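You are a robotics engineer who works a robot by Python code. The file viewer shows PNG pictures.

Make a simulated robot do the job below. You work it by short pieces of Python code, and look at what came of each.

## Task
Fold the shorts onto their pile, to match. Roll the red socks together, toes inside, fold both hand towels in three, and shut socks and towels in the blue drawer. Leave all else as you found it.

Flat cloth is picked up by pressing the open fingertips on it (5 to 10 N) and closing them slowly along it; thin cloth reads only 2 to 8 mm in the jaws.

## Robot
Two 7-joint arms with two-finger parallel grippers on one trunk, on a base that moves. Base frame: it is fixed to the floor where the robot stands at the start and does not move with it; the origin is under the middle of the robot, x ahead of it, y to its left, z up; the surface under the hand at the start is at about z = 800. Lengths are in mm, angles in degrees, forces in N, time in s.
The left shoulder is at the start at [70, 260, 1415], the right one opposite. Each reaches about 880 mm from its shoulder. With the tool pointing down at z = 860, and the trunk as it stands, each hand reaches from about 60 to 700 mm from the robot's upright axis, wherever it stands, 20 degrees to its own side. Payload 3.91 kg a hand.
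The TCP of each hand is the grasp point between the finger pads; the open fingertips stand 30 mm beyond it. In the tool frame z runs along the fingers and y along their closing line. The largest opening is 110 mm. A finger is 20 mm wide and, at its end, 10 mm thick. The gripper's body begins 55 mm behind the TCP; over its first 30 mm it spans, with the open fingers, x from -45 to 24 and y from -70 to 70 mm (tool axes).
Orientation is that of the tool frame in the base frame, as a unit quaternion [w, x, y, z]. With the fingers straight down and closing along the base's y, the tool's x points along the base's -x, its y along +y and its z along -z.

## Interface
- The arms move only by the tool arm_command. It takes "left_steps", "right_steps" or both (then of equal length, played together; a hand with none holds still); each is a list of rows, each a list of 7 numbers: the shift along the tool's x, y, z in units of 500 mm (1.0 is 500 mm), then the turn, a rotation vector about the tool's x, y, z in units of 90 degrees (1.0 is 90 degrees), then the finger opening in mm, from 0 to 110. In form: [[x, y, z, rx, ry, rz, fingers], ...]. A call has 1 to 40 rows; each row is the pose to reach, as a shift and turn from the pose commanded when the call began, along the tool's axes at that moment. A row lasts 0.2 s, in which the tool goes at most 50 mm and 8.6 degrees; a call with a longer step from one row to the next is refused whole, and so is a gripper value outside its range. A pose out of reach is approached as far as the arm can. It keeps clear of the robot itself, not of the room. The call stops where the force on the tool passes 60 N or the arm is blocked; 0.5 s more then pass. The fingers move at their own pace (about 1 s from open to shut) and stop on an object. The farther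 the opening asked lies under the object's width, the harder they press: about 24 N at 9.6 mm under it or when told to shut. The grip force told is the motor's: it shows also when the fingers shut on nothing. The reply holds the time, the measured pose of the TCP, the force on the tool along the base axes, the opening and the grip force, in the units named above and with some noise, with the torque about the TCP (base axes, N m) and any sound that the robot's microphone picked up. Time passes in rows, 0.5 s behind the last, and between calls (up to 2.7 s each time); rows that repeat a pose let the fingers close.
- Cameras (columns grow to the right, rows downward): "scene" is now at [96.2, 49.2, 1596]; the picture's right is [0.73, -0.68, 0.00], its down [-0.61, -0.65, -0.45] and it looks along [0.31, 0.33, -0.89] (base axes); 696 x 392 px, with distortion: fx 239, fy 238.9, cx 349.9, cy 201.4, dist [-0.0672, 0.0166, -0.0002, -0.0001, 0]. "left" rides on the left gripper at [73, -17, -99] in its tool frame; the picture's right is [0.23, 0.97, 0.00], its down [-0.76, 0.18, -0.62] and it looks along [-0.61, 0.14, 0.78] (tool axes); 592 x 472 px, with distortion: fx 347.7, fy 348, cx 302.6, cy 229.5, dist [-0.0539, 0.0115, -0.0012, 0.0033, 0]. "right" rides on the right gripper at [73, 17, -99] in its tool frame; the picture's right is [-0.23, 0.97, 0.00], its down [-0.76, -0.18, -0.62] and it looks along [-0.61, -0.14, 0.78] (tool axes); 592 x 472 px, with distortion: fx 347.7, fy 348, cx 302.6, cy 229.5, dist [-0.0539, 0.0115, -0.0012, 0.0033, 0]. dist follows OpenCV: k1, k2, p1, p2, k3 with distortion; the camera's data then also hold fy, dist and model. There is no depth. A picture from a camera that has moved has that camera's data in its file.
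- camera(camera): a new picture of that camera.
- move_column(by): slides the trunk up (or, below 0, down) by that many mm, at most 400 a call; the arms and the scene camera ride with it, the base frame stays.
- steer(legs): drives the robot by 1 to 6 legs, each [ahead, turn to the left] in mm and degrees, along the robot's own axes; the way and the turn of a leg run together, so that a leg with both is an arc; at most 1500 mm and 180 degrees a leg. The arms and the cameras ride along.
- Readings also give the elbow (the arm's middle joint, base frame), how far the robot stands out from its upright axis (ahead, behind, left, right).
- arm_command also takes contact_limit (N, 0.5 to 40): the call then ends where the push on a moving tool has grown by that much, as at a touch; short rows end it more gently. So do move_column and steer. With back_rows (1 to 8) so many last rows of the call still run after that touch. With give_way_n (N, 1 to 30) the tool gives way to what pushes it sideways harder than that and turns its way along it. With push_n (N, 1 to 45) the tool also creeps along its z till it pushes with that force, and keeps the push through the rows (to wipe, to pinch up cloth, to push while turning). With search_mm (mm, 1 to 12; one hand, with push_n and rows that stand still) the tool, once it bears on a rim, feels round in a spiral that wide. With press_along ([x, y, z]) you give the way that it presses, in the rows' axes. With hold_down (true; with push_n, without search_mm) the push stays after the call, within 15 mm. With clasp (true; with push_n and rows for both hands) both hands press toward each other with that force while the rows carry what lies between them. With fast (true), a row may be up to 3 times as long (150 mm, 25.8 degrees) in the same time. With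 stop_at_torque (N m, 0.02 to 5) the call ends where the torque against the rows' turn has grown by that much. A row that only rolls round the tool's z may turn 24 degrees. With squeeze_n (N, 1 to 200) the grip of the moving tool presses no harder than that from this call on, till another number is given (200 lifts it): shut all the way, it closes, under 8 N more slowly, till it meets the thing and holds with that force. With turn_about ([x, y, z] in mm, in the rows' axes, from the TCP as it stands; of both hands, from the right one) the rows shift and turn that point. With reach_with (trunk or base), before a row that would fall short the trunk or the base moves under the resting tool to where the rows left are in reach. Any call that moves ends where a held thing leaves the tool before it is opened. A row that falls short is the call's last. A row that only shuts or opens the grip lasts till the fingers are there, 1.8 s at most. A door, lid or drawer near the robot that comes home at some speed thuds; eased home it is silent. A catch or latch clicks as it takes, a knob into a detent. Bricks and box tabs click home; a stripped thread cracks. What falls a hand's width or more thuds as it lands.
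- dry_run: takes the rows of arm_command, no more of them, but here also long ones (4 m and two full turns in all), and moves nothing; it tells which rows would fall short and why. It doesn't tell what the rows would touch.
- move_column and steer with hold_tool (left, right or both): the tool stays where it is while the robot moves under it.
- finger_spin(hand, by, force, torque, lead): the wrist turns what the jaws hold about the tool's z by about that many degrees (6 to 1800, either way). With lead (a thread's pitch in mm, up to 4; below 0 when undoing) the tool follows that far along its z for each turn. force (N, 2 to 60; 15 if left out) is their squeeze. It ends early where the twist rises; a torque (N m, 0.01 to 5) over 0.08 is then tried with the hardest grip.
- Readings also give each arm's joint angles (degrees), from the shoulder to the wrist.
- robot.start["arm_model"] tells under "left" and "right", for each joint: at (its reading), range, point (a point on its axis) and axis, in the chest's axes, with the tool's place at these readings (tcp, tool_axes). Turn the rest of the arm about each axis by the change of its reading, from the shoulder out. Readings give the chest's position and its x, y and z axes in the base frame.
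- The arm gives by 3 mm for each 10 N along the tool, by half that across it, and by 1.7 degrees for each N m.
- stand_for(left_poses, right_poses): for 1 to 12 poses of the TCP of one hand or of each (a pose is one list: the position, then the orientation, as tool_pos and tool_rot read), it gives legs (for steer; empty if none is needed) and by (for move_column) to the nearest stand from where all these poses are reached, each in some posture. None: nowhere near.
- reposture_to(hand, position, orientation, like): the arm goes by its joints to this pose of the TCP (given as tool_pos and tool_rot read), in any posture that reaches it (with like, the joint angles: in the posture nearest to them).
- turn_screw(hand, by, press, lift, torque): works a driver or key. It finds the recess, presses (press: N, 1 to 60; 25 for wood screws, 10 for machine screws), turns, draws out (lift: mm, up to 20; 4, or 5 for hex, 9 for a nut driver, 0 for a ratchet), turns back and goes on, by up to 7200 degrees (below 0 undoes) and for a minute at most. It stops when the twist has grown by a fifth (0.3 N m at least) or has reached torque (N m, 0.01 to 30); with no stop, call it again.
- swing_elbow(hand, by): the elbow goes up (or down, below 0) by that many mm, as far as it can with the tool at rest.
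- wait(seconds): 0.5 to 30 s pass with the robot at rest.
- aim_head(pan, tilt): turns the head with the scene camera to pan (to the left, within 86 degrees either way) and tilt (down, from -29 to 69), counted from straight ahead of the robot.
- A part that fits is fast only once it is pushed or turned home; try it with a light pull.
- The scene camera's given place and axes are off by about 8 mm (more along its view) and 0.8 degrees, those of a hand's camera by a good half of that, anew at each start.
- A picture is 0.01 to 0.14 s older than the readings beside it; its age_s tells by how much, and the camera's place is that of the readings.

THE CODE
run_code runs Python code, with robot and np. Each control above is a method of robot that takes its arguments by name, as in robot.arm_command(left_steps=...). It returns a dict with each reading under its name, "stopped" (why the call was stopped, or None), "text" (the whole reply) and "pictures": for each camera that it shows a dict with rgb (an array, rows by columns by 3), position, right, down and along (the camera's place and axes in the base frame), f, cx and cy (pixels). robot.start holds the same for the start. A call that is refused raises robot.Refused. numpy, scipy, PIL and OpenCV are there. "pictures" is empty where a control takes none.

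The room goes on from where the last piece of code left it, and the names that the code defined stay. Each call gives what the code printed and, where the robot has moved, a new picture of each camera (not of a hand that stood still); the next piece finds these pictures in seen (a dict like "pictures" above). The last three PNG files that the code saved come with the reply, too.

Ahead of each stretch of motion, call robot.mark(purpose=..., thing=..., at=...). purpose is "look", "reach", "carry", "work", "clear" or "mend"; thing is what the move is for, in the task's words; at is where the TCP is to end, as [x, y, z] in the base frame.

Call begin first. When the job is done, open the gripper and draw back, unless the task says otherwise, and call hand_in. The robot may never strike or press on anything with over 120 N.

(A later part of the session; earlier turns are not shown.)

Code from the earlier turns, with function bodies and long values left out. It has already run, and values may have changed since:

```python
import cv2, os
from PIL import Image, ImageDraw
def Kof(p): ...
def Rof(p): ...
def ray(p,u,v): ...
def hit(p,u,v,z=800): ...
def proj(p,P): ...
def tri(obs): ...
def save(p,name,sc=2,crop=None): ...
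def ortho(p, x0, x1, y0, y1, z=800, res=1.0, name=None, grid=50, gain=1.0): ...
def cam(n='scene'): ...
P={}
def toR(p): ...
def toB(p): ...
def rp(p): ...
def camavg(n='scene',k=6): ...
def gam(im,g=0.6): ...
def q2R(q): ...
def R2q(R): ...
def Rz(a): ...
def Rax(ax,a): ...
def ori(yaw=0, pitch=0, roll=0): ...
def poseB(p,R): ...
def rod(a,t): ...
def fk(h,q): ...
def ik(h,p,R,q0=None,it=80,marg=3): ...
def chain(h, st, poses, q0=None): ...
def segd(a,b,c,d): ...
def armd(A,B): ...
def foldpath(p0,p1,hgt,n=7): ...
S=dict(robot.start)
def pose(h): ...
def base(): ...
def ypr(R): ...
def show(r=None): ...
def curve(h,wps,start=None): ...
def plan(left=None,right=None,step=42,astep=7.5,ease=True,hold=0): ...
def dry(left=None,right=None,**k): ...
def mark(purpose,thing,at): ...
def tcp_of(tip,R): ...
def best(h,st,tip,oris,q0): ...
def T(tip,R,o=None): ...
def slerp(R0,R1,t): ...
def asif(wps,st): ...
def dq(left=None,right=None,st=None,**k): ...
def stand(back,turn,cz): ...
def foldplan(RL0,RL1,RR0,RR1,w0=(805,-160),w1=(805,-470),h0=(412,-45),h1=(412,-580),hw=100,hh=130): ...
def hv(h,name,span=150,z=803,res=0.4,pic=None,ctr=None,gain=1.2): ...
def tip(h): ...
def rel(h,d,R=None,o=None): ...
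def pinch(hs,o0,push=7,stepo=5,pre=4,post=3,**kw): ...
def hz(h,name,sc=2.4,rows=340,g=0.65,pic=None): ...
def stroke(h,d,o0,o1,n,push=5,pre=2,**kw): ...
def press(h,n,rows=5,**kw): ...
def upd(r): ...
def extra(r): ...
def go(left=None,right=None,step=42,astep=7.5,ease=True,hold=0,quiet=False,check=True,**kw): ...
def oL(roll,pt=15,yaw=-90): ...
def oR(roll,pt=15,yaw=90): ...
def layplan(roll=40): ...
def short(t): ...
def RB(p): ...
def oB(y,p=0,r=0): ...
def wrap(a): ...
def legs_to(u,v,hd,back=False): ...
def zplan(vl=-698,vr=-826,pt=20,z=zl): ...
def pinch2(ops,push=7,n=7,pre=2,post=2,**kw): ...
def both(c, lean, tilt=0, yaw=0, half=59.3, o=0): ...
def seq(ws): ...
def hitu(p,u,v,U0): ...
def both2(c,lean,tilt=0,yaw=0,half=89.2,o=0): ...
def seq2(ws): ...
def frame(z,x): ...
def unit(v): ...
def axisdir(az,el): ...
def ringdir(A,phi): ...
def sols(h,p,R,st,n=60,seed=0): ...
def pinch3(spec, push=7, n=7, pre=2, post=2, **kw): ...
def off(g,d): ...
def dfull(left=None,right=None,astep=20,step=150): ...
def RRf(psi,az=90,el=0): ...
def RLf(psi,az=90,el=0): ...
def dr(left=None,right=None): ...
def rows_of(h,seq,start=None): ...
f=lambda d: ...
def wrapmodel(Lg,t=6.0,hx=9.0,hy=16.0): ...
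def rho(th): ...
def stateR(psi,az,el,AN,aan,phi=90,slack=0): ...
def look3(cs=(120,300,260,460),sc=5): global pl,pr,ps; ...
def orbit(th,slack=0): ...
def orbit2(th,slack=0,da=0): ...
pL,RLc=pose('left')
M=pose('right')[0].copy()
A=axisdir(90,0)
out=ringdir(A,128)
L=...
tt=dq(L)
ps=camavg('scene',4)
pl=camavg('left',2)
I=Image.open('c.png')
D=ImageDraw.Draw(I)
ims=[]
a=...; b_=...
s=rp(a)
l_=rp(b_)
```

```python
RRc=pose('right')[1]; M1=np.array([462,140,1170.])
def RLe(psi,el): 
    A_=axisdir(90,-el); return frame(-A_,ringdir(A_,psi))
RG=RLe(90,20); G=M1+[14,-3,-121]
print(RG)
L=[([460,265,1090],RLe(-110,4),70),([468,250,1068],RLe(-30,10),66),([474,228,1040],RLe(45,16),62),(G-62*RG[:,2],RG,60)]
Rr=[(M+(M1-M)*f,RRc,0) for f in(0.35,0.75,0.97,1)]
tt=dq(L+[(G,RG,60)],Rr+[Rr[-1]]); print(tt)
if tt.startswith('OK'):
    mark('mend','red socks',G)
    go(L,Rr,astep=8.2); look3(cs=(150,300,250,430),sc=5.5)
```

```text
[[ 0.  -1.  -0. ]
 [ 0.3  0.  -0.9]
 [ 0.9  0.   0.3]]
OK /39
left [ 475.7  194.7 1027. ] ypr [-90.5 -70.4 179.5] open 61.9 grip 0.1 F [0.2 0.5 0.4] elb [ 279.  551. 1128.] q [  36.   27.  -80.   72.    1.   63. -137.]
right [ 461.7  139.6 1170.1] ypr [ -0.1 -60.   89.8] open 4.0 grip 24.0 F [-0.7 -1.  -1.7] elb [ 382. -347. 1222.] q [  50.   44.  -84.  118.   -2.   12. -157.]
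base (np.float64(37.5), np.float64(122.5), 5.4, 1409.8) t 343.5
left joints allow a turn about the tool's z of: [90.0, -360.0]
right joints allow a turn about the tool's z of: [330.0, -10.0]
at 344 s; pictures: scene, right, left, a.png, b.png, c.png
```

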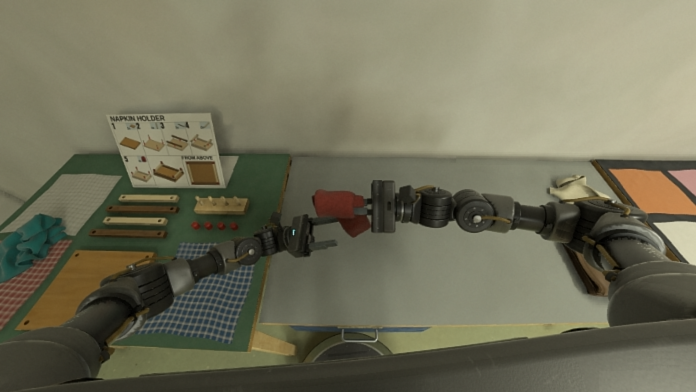

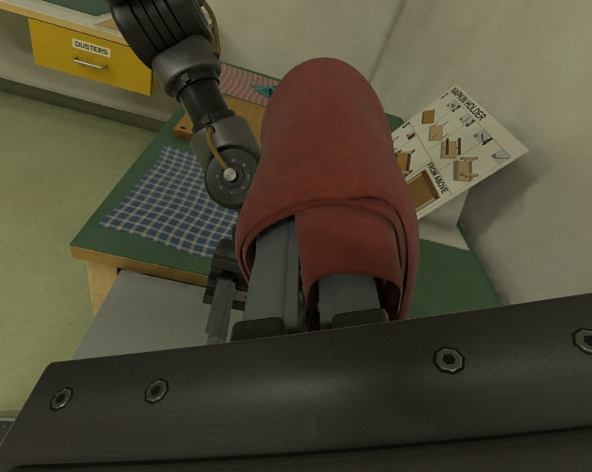

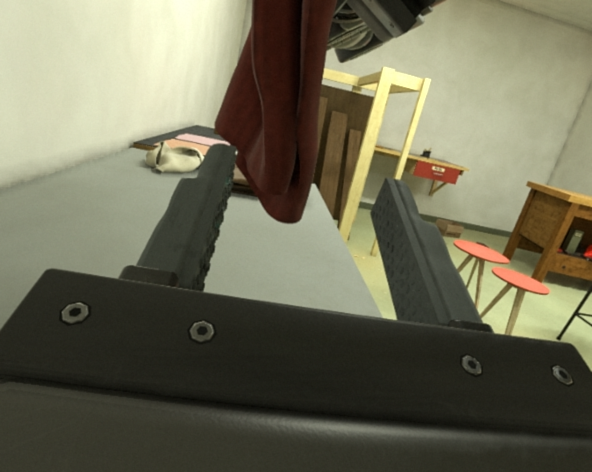

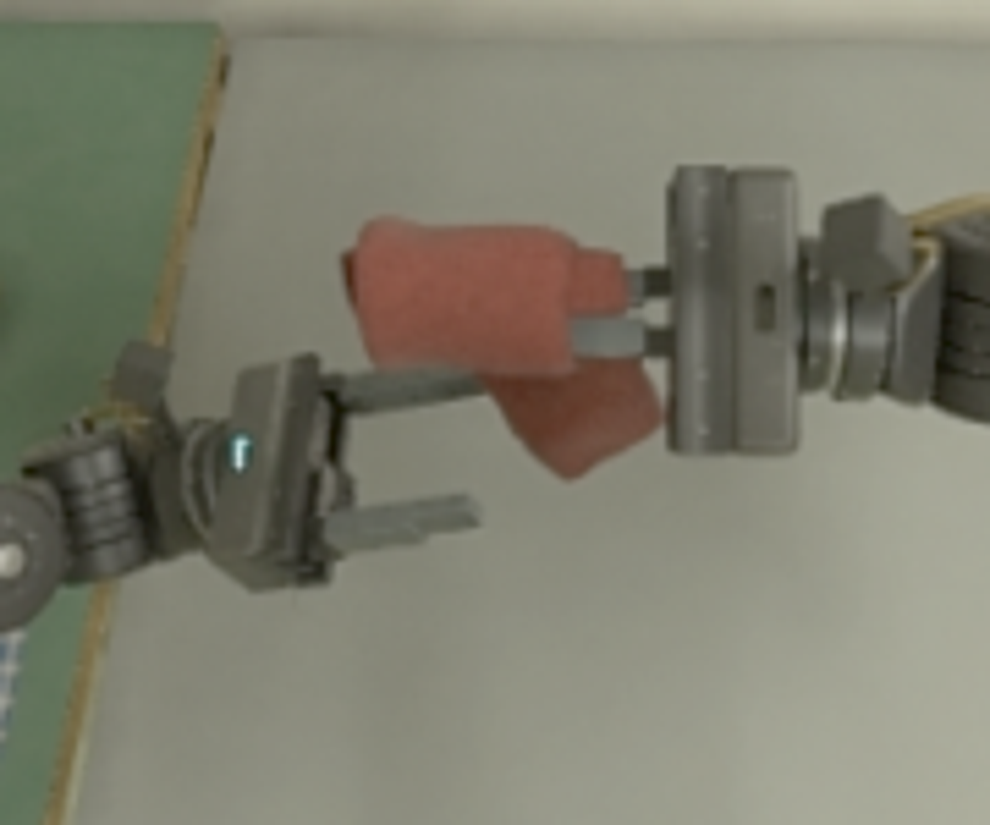

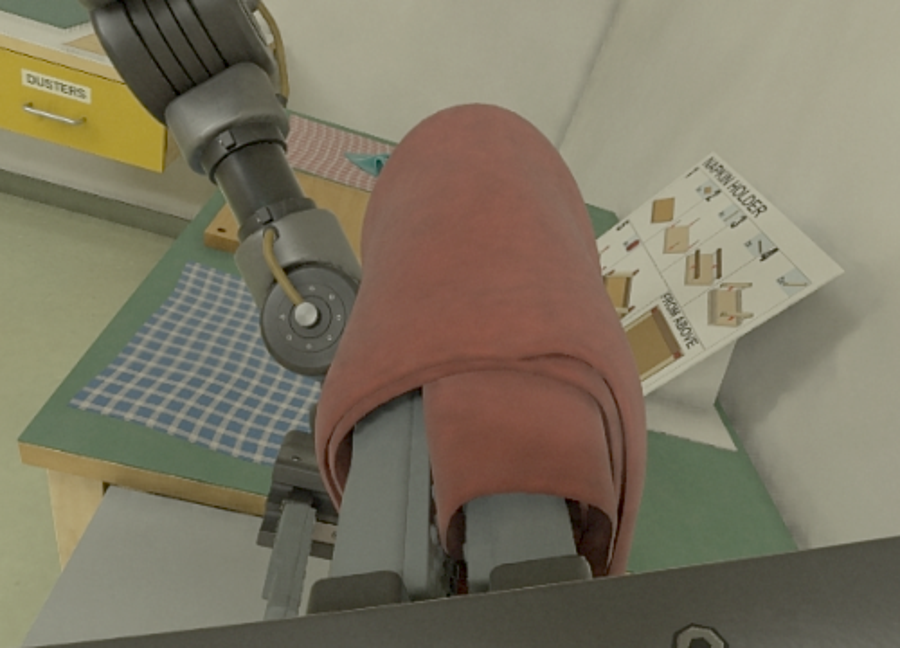

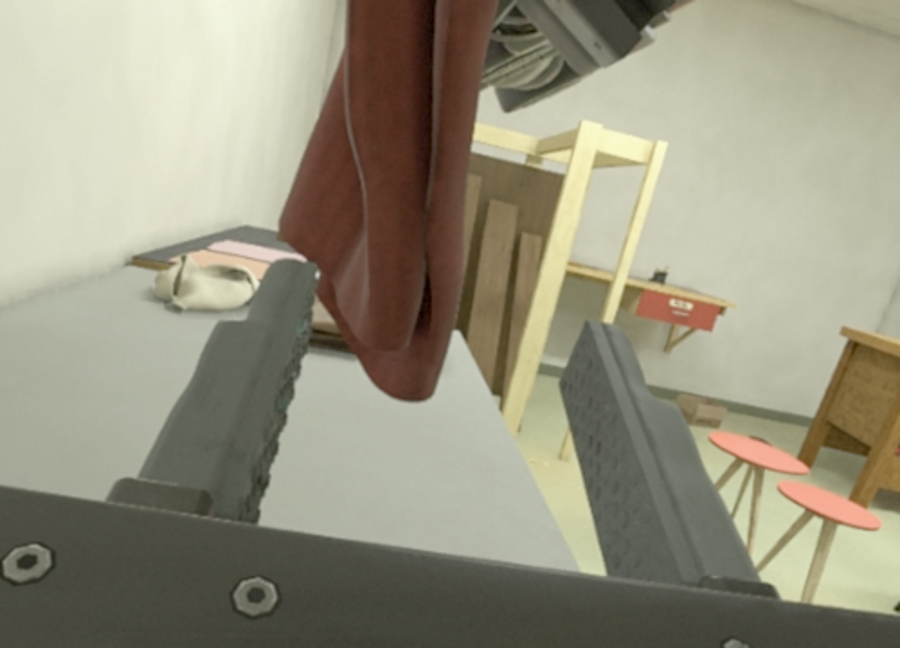

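```python
Mn=pose('right')[0].copy()
la=dict(rp(P['l19'])); la['position']=np.array(la['position'])+(Mn-M); lb=rp(pl); s=rp(ps)
for nm,o1,o2 in(('long',(523,170),(291,222)),('short',(505,195),(278,194))):
    X,e=tri([(la,*o1),(lb,*o2)]); print(nm,X-Mn,e,RG.T@(X-G))
X,e=tri([(s,570/5.5+250-1,478/5.5+150-3),(lb,291,222)]); print(X-Mn,e,RG.T@(X-G))
X,e=tri([(s,665/5.5+250-1,410/5.5+150-3),(lb,215,127)]); print('inner corner',X-Mn,e,RG.T@(X-G))
```

```text
long [   8.4  -17.7 -168.8] [1.918628871643343, 1.9186288716432374] [-50.    5.9  -2.2]
short [  20.8    7.8 -147.8] [1.5768598492359611, 1.5768598492360086] [-21.6  -6.4 -18.9]
[  11.3  -16.4 -166.2] [1.5499201485863665, 1.5499201485862864] [-47.1   3.   -2.5]
inner corner [  53.1  -63.  -135.4] [15.41879219165796, 15.418792191658193] [-34.1 -38.7  51.9]
at 344 s; pictures: none, as the robot has not moved
```

```python
G2=G+4*RG[:,0]-4*RG[:,1]+2*RG[:,2]
mark('reach','red socks',G2)
go([(G2-20*RG[:,2],RG,58),(G2,RG,50)],step=20,quiet=True)
r=upd(robot.arm_command(left_steps=rows_of('left',[(G2,RG,o) for o in (36,22,8,0,0,0)]))); S['left_cmd_open']=0; show(r)
look3(cs=(150,300,250,430),sc=5.5)
an=pose('left')[0]+27*pose('left')[1][:,2]; print(an-Mn)
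```

```text
left [ 479.7  136.8 1053.6] ypr [ -89.6  -69.9 -179.2] open 4.2 grip 23.7 F [0.2 0.4 0.6] elb [ 294.  525. 1125.] q [  37.   22.  -81.   76.    1.   56. -136.]
right [ 461.7  139.6 1170. ] ypr [ -0.1 -60.   89.8] open 4.0 grip 24.0 F [-0.7 -1.1 -1.7] elb [ 382. -347. 1222.] q [  50.   44.  -84.  118.   -2.   12. -157.]
base (np.float64(37.5), np.float64(122.5), 5.4, 1409.8) t 352.1
left_mean force: [-0.01, 0.36, 0.46]
right_mean force: [-0.25, -1.26, -1.75]
left joints allow a turn about the tool's z of: [80.0, -360.0]
[  17.8  -28.2 -107.2]
at 352 s; pictures: scene, left, a.png, b.png, c.png
```

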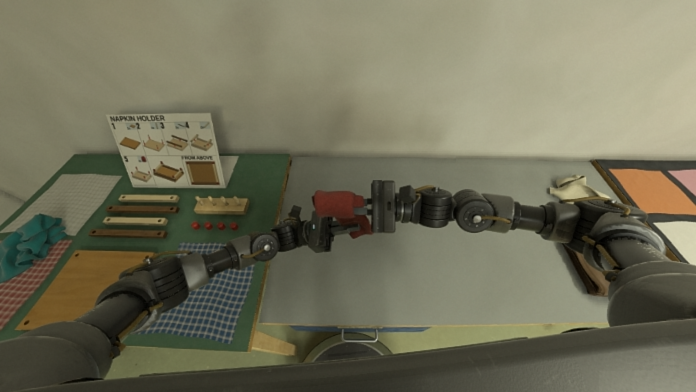

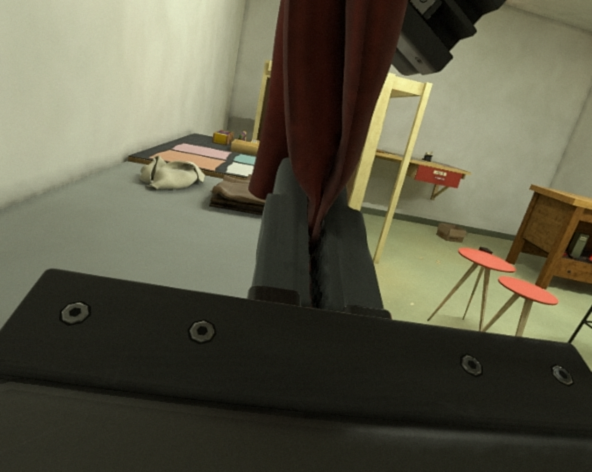

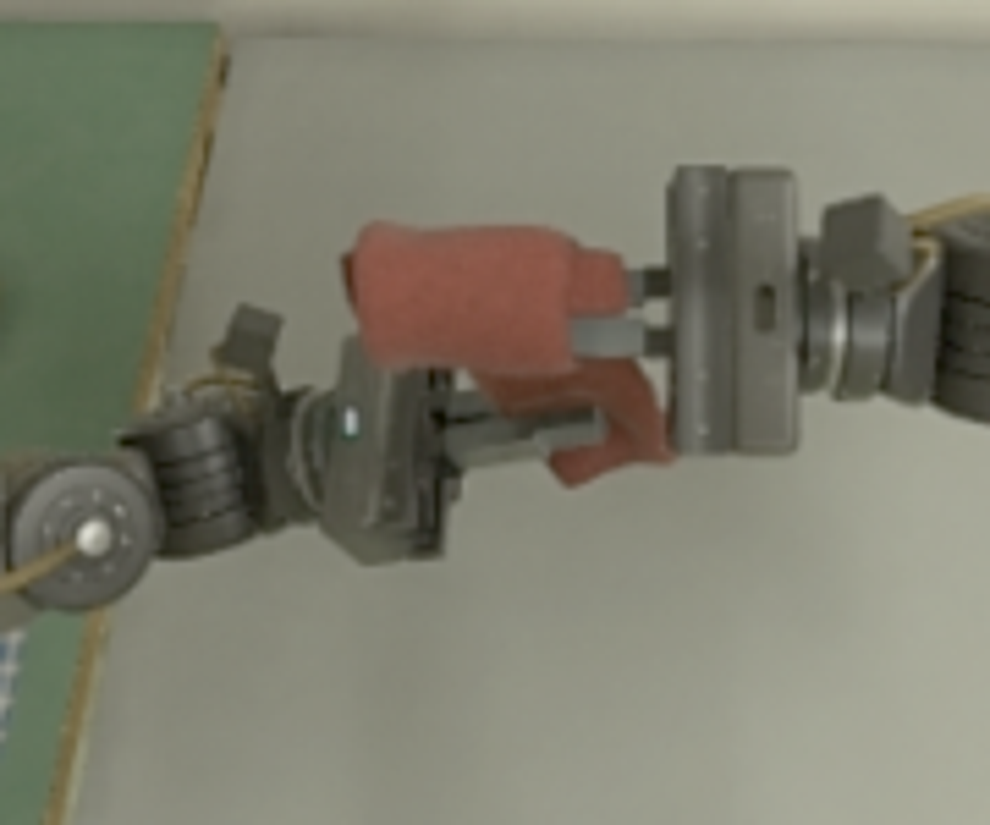

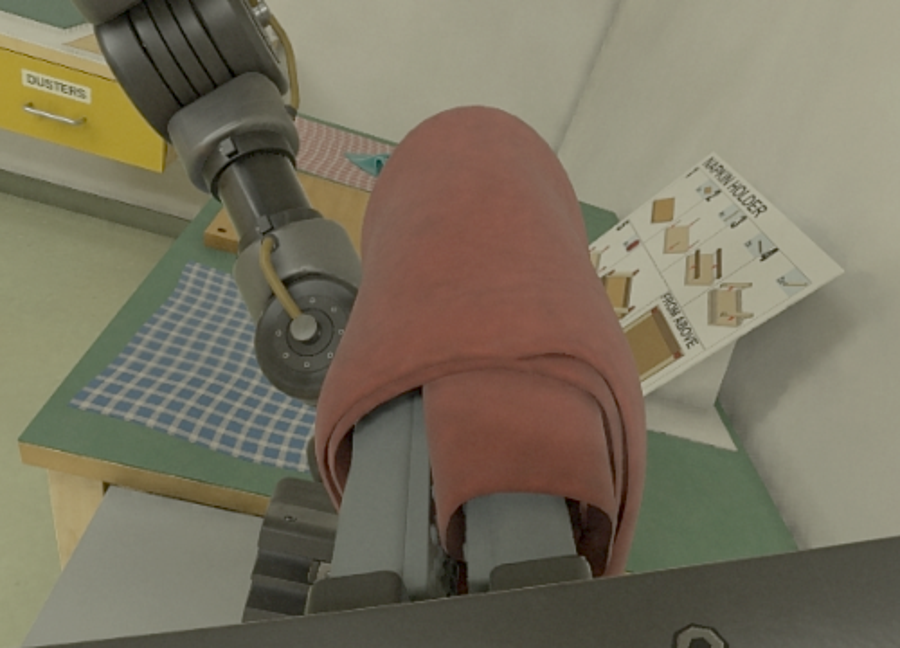

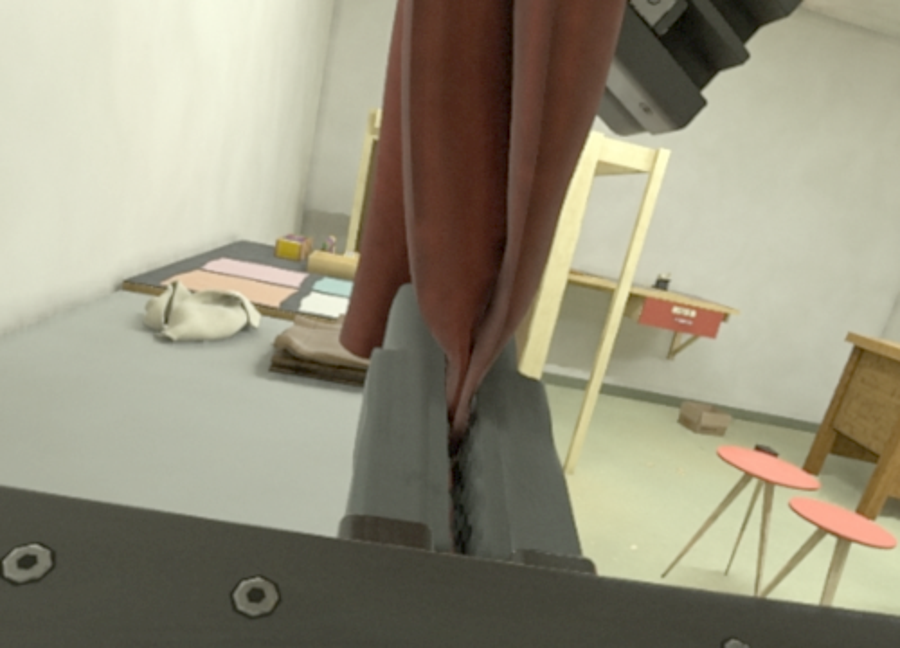

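```python
def orbit3(phi,Lg=306):
    W_=wrapmodel(Lg)
    th=np.interp(-phi,[80,200,260,315],[560,655,686,700]); psi=th+phi
    M_=np.array([np.interp(-phi,[80,180,315],x) for x in([462,468,455],[140,140,135],[1170,1135,1100])])
    A_=axisdir(90,0); aan=np.interp(-phi,[80,100,125],[-28,2,20]); rr=np.interp(th,W_[:,0],W_[:,1])-np.interp(-phi,[80,125],[4,0])
    an=M_+aan*A_+max(rr,45)*ringdir(A_,phi); tilt=np.radians(np.interp(-phi,[80,130],[20,8]))
    fs=psi-np.interp(th,W_[:,0],W_[:,2])
    zl=-A_*np.cos(tilt)-ringdir(A_,phi)*np.sin(tilt); Rl=frame(zl,ringdir(A_,fs+180+np.interp(-phi,[80,120],[4,0])))
    return (an-27*zl,Rl,0),(M_,RRf(psi),0),(round(psi),round(phi),round(fs),round(rr))
phs=[-95,-112,-130,-150,-170,-190,-210,-230,-250,-270,-290,-303,-315]
O=[orbit3(x) for x in phs]
for o_ in O: print(o_[2],o_[0][0].round(),o_[1][0].round())
print(dr([o_[0] for o_ in O],[o_[1] for o_ in O]))
mark('work','red socks',O[4][0][0])
go([o_[0] for o_ in O[:5]],[o_[1] for o_ in O[:5]],step=20,astep=7,hold=2); look3(cs=(150,300,250,430),sc=5.5)
```

```text
(477, -95, -110, 104) [ 453.  160. 1054.] [ 463.  140. 1165.]
(473, -112, -127, 99) [ 425.  177. 1062.] [ 464.  140. 1159.]
(470, -130, -144, 94) [ 402.  187. 1078.] [ 465.  140. 1152.]
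(465, -150, -163, 87) [ 387.  187. 1100.] [ 466.  140. 1146.]
(461, -170, -188, 81) [ 384.  187. 1124.] [ 467.  140. 1138.]
(457, -190, -213, 73) [ 391.  186. 1146.] [ 467.  140. 1132.]
(450, -210, -237, 66) [ 405.  186. 1162.] [ 465.  139. 1127.]
(440, -230, -260, 60) [ 422.  185. 1171.] [ 463.  138. 1122.]
(431, -250, -283, 54) [ 442.  184. 1171.] [ 461.  137. 1117.]
(419, -270, -306, 49) [ 459.  183. 1164.] [ 459.  137. 1112.]
(404, -290, -331, 46) [ 474.  183. 1153.] [ 457.  136. 1106.]
(394, -303, -348, 43) [ 483.  182. 1144.] [ 456.  135. 1103.]
(385, -315, -364, 41) [ 489.  182. 1134.] [ 455.  135. 1100.]
OK
left [ 383.6  186.1 1123.7] ypr [-171.8    7.8   91.3] open 4.2 grip 24.2 F [ 1.5 -0.6 -0.1] elb [ 199.  638. 1147.] q [ 25.  43. -63. 121. -17.  14. -42.]
right [ 467.2  140.5 1138.3] ypr [  1.9 -78.6  91.8] open 4.0 grip 23.9 F [-2.1 -0.5 -1.7] elb [ 374. -339. 1203.] q [  46.   42.  -82.  112.   -2.   16. -141.]
base (np.float64(37.4), np.float64(122.5), 5.4, 1408.9) t 355.8
left_mean force: [1.54, 0.01, 0.06]
right_mean force: [-1.97, -1.11, -1.44]
left joints allow a turn about the tool's z of: [130.0, -210.0]
right joints allow a turn about the tool's z of: [320.0, -30.0]
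at 357 s; pictures: scene, right, left, a.png, b.png, c.png
```

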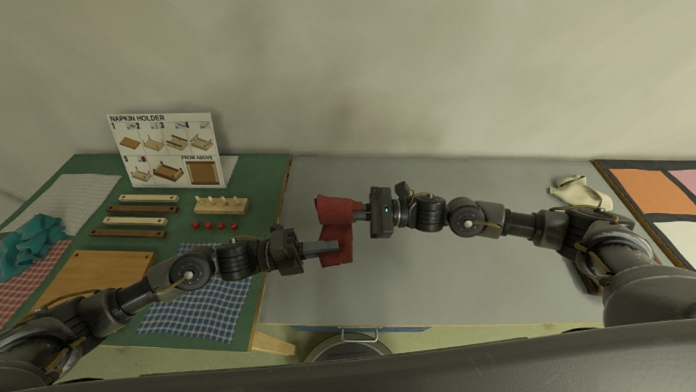

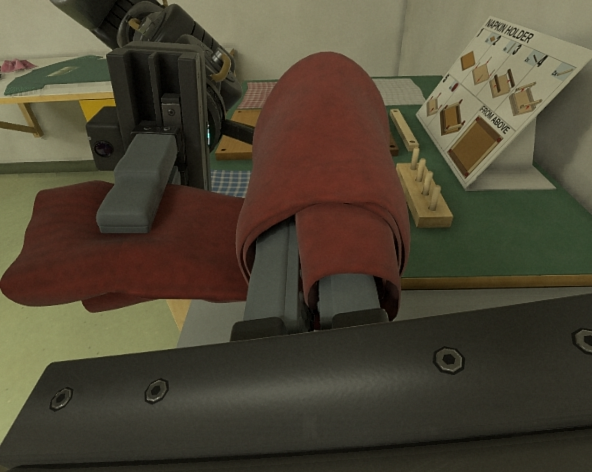

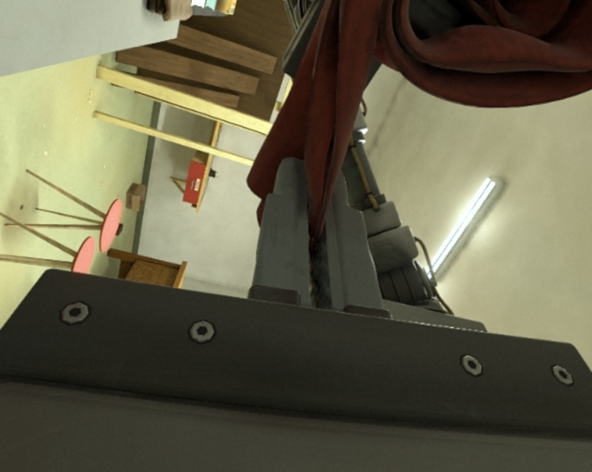

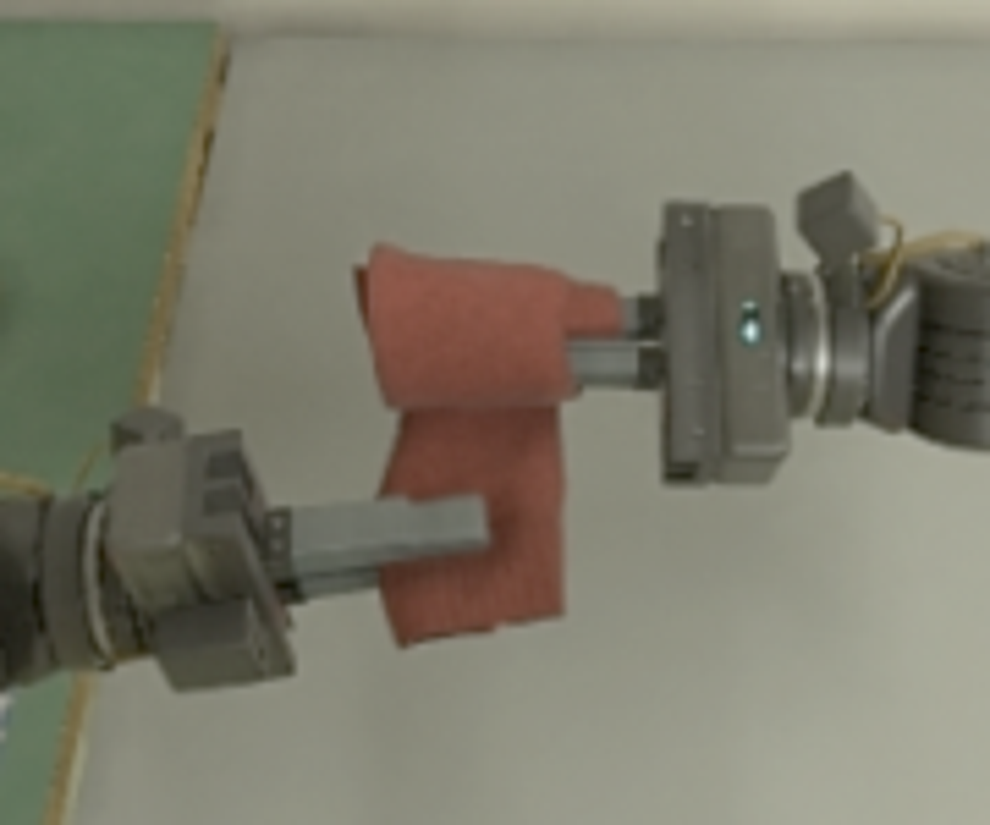

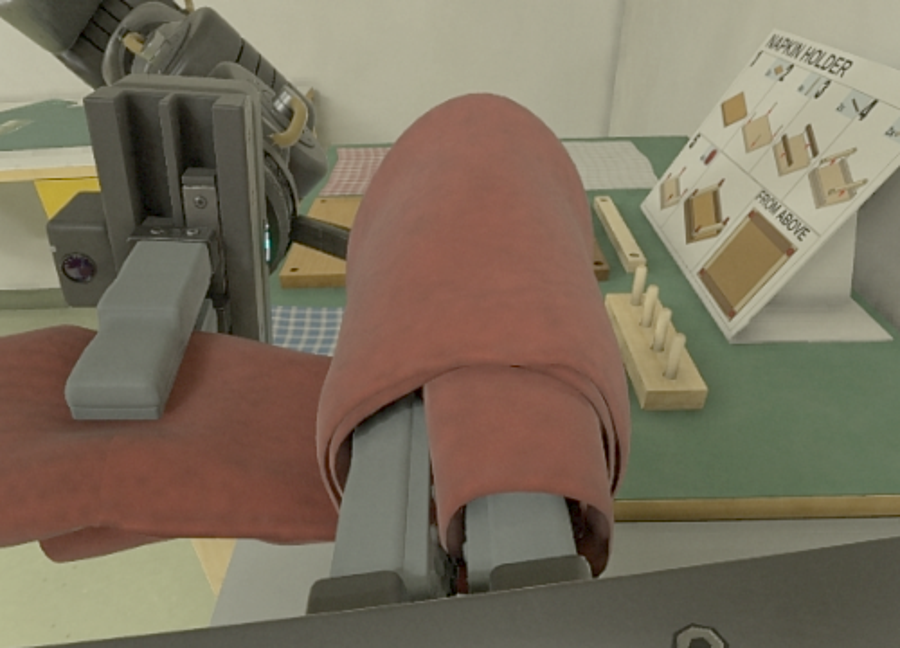

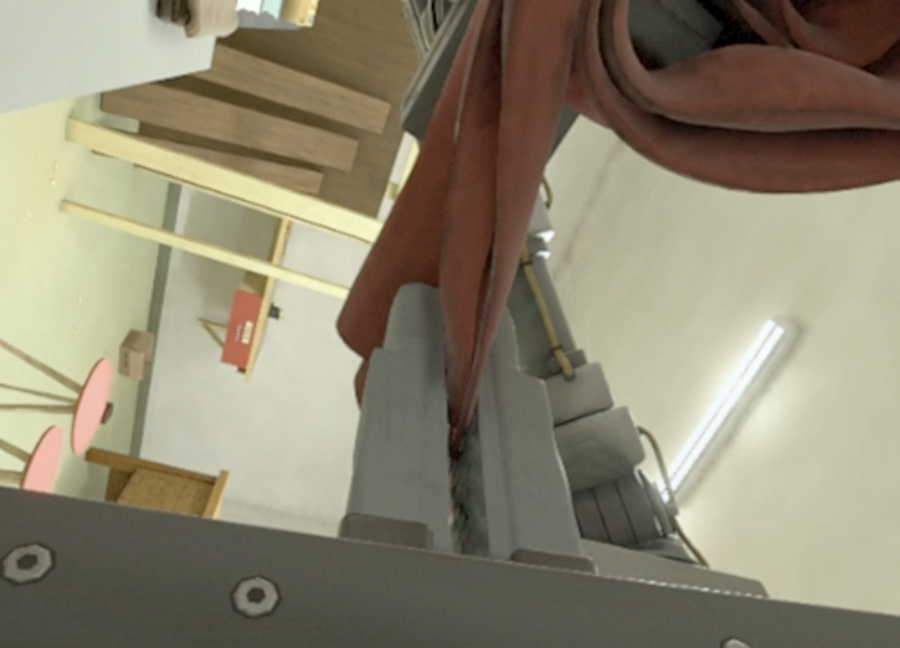

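```python
def orbit4(phi,Lg=305):
    W_=wrapmodel(Lg)
    th=np.interp(-phi,[80,200,260,320],[560,655,683,694]); psi=th+phi
    M_=np.array([np.interp(-phi,[80,180,320],x) for x in([462,468,455],[140,140,135],[1170,1135,1100])])
    A_=axisdir(90,0); rr=np.interp(th,W_[:,0],W_[:,1])
    an=M_+20*A_+max(rr,43)*ringdir(A_,phi); tilt=np.radians(np.interp(-phi,[170,260],[8,12]))
    fs=psi-np.interp(th,W_[:,0],W_[:,2])
    zl=-A_*np.cos(tilt)-ringdir(A_,phi)*np.sin(tilt); Rl=frame(zl,ringdir(A_,fs+180))
    return (an-27*zl,Rl,0),(M_,RRf(psi),0),(round(psi),round(phi),round(fs),round(rr))
O=[orbit4(x) for x in [-190,-210,-230,-250,-270,-290,-305,-320]]
for o_ in O: print(o_[2],o_[0][0].round(),o_[1][0].round())
tt=dq([o_[0] for o_ in O],[o_[1] for o_ in O]); print(tt)
if tt.startswith('OK'):
    mark('work','red socks',O[-1][0][0])
    go([o_[0] for o_ in O],[o_[1] for o_ in O],step=20,astep=7.5,hold=2); look3(cs=(150,300,250,430),sc=5.5)
```

```text
(457, -190, -213, 72) [ 392.  186. 1146.] [ 467.  140. 1132.]
(450, -210, -237, 65) [ 405.  186. 1162.] [ 465.  139. 1128.]
(439, -230, -260, 60) [ 422.  185. 1172.] [ 463.  138. 1122.]
(428, -250, -283, 54) [ 441.  184. 1173.] [ 462.  138. 1118.]
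(415, -270, -304, 50) [ 460.  183. 1168.] [ 460.  137. 1112.]
(398, -290, -327, 48) [ 476.  182. 1158.] [ 458.  136. 1108.]
(386, -305, -345, 46) [ 486.  182. 1146.] [ 456.  136. 1104.]
(374, -320, -363, 44) [ 493.  181. 1132.] [ 455.  135. 1100.]
OK /25
left [ 493.4  181.6 1131.2] ypr [ -8.9  -4.9 -82.3] open 4.2 grip 24.0 F [-0.9 -0.3  0.3] elb [ 324.  572. 1180.] q [ 45.  29. -55.  93. -53.  31. 132.]
right [ 455.7  134.9 1100.1] ypr [179.8 -13.9 -89.7] open 4.0 grip 23.7 F [ 0.3 -0.5 -1.4] elb [ 344. -337. 1171.] q [ 37.  41. -75. 110.  -8.  18. -60.]
base (np.float64(37.5), np.float64(122.5), 5.4, 1409.4) t 362.6
left_mean force: [-0.84, -0.53, 0.35]
right_mean force: [0.71, -0.19, -1.37]
left joints allow a turn about the tool's z of: [330.0, -50.0]
right joints allow a turn about the tool's z of: [240.0, -120.0]
at 365 s; pictures: scene, right, left, a.png, b.png, c.png
```

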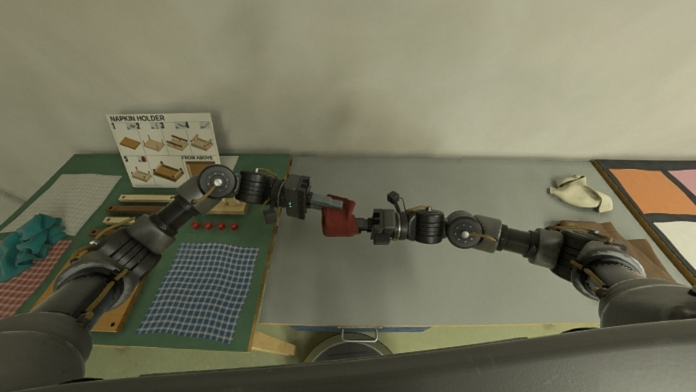

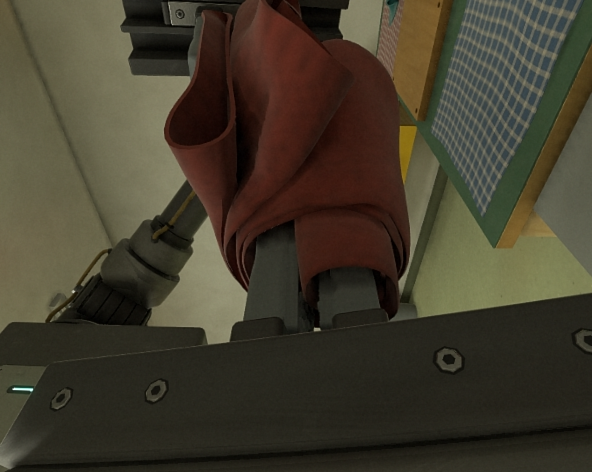

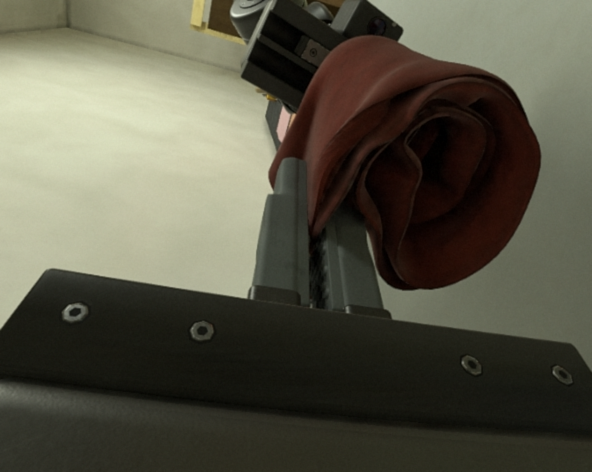

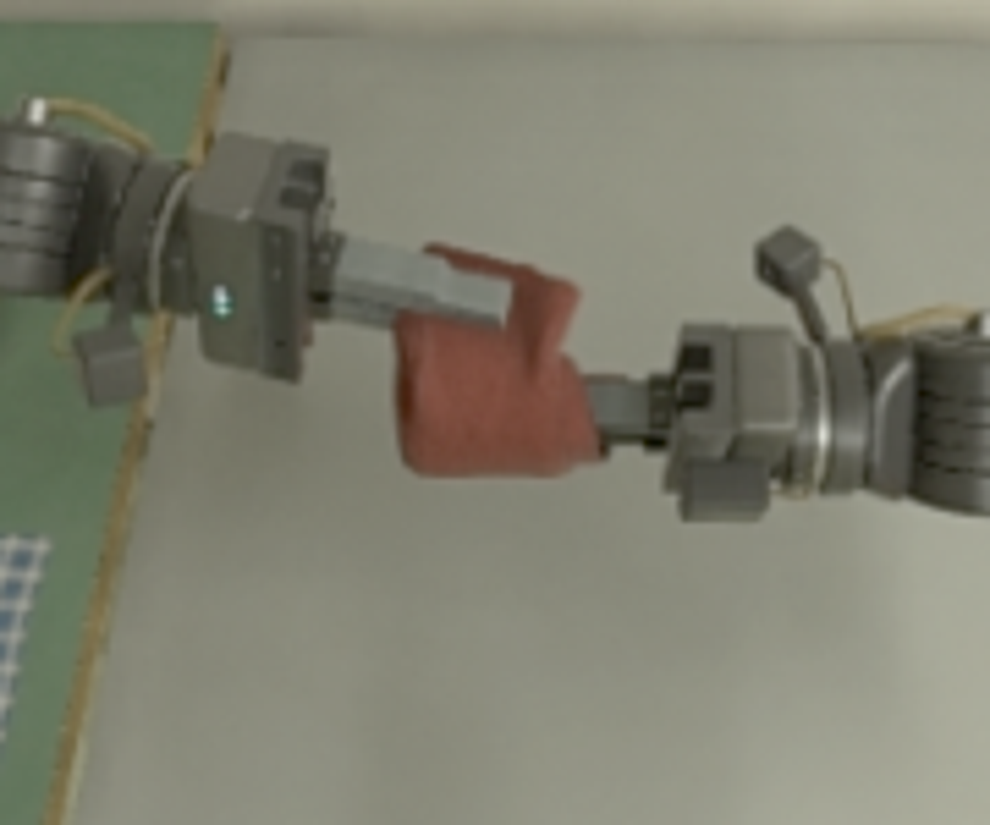

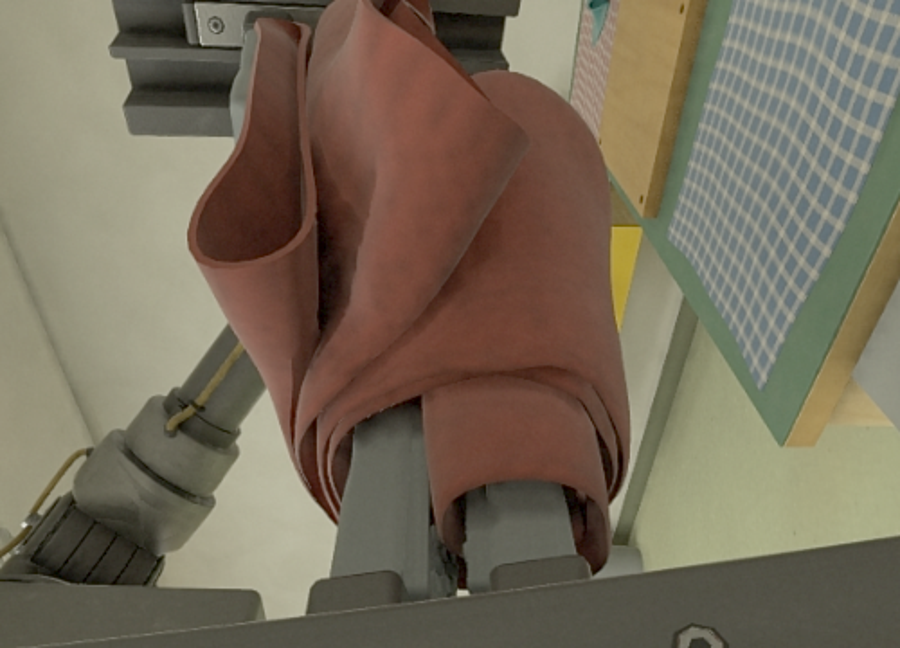

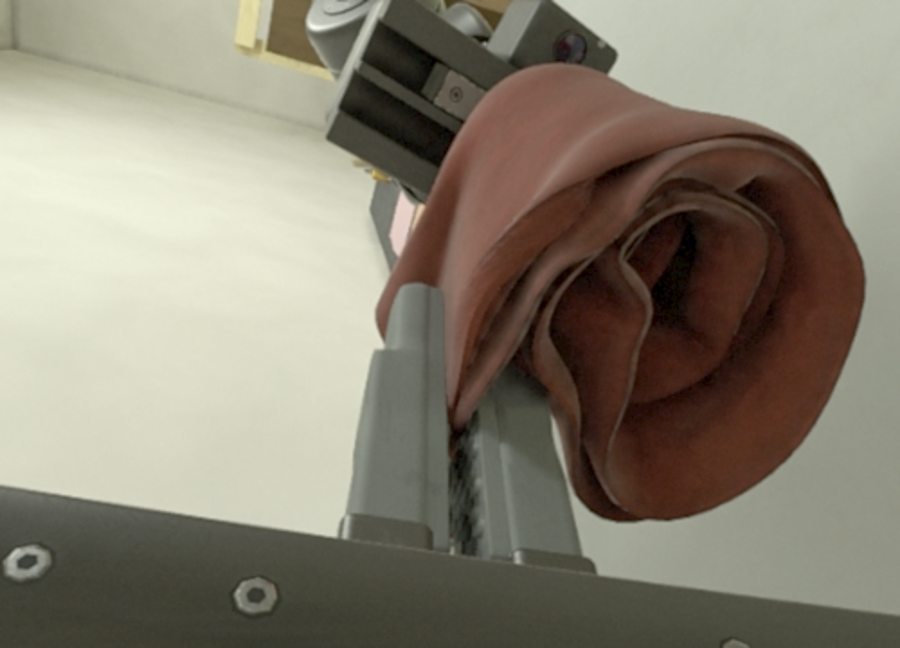

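```python
pL,RLc=pose('left'); M=pose('right')[0].copy(); RRc=pose('right')[1]
up=RLc[:,1]*np.sign(RLc[2,1]); zb=-RLc[:,2]
L=[(pL+5*up+[2,0,-1],RLc,12),(pL+9*up+10*zb+[3,0,-2],RLc,20),(pL+10*up+34*zb+[4,0,-3],RLc,22),(pL+10*up+62*zb+[3,0,-4],RLc,24)]
R2_=RRf(362)
Rr=[(M,slerp(RRc,R2_,f),0) for f in(0.4,0.8,1,1)]
L2=[(M+[24,126,30],RLf(-150),50),(M+[4,128,4],RLf(-80),100)]
tt=dq(L+L2); print(tt)
if tt.startswith('OK'):
    mark('clear','red socks',L2[-1][0])
    go(L,Rr,step=11,ease=False,quiet=True)
    P['x']=cam('right')
    go(L2,step=22,astep=8); look3(cs=(150,300,250,430),sc=5.5)
```

```text
OK /17
left [ 459.7  262.  1103.5] ypr [-179.5   80.1   89.3] open 100.4 grip 0.0 F [ 0.2 -0.1  0.2] elb [ 247.  652. 1191.] q [ 38.  45. -64. 100. -28.  39.  30.]
right [ 455.3  134.7 1100.2] ypr [-179.8   -2.   -90.2] open 4.0 grip 24.1 F [-0.5 -1.2 -1.6] elb [ 341. -336. 1167.] q [ 36.  41. -73. 109.  -9.  19. -49.]
base (np.float64(37.4), np.float64(122.5), 5.4, 1409.5) t 374.7
left joints allow a turn about the tool's z of: [220.0, -150.0]
at 375 s; pictures: scene, right, left, a.png, b.png, c.png
```

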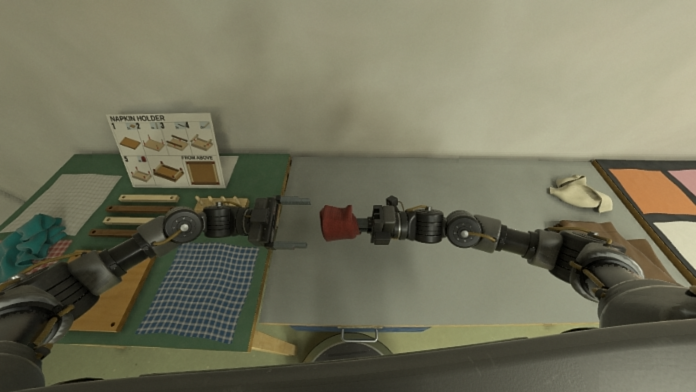

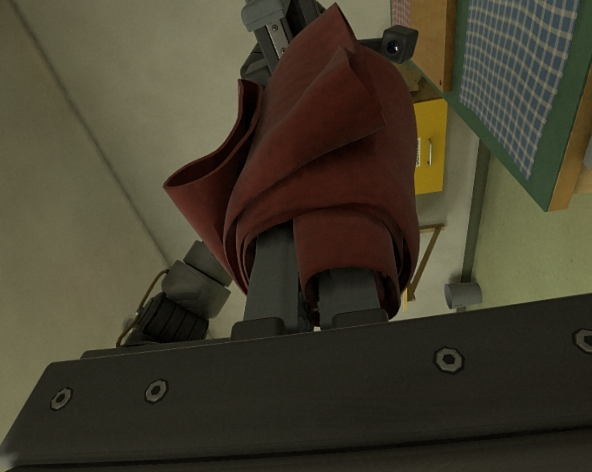

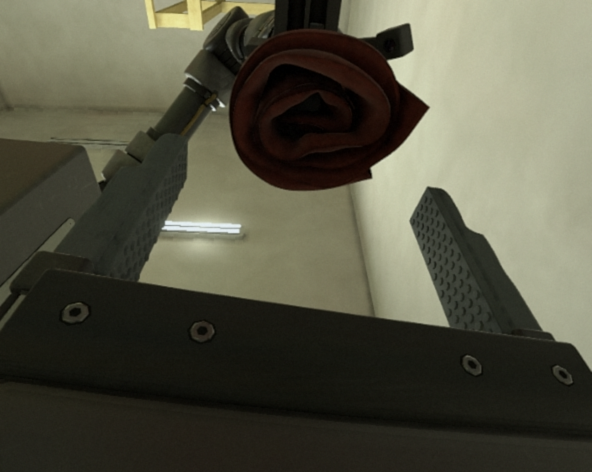

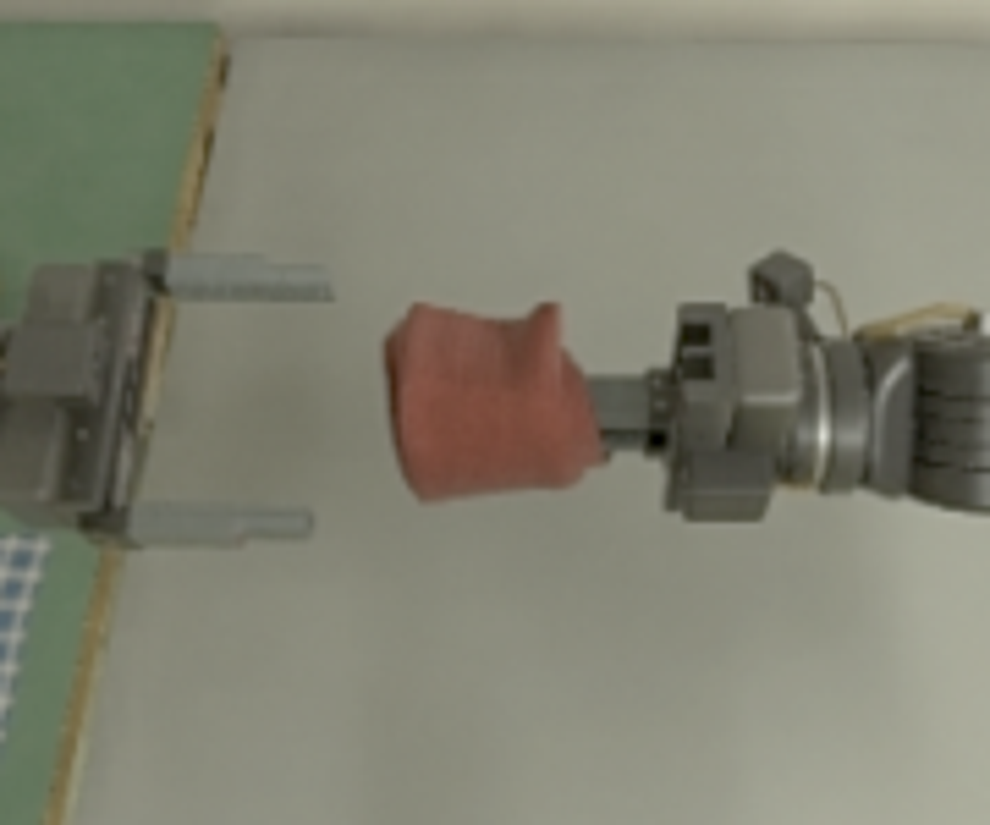

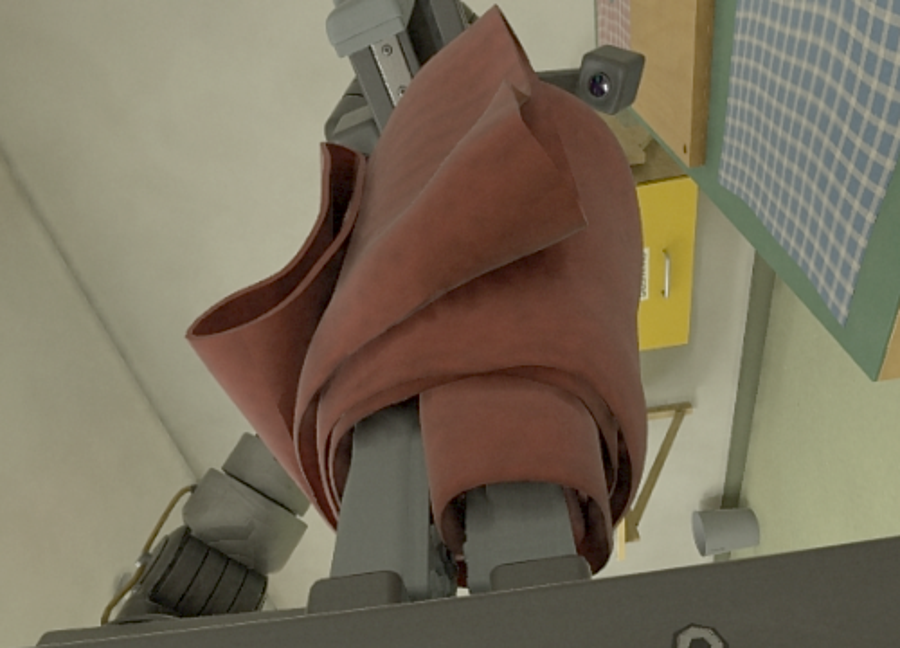

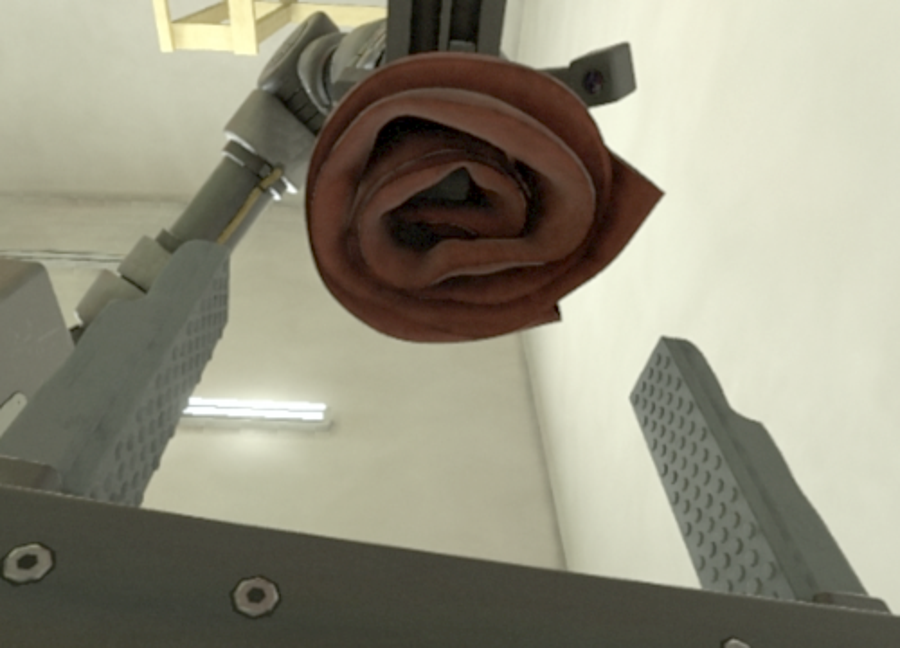

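```python
R3_=RRf(322); RG=RLf(-70)
L=[(M+[2,100,1],slerp(pose('left')[1],RG,0.8),108),(M+[1,65,0],RG,104)]
Rr=[(M,slerp(R2_,R3_,0.85),0),(M,R3_,0)]
tt=dq(L,Rr); print(tt)
if tt.startswith('OK'):
    mark('reach','red socks',L[-1][0])
    go(L,Rr,step=18,astep=7); look3(cs=(150,300,250,430),sc=5.5)
```

```text
OK /7
left [ 456.7  199.8 1100.3] ypr [179.1  70.3  91. ] open 104.4 grip 0.1 F [0.4 0.3 0.4] elb [ 266.  618. 1168.] q [ 38.  38. -66. 101. -25.  32.  21.]
right [ 456.   134.4 1100.2] ypr [-179.8   38.   -89.9] open 4.0 grip 23.9 F [-0.7 -1.2 -1.5] elb [ 333. -334. 1159.] q [ 34.  40. -69. 109. -13.  19. -10.]
base (np.float64(37.4), np.float64(122.5), 5.4, 1409.6) t 376.9
left joints allow a turn about the tool's z of: [210.0, -160.0]
right joints allow a turn about the tool's z of: [190.0, -170.0]
at 377 s; pictures: scene, right, left, a.png, b.png, c.png
```

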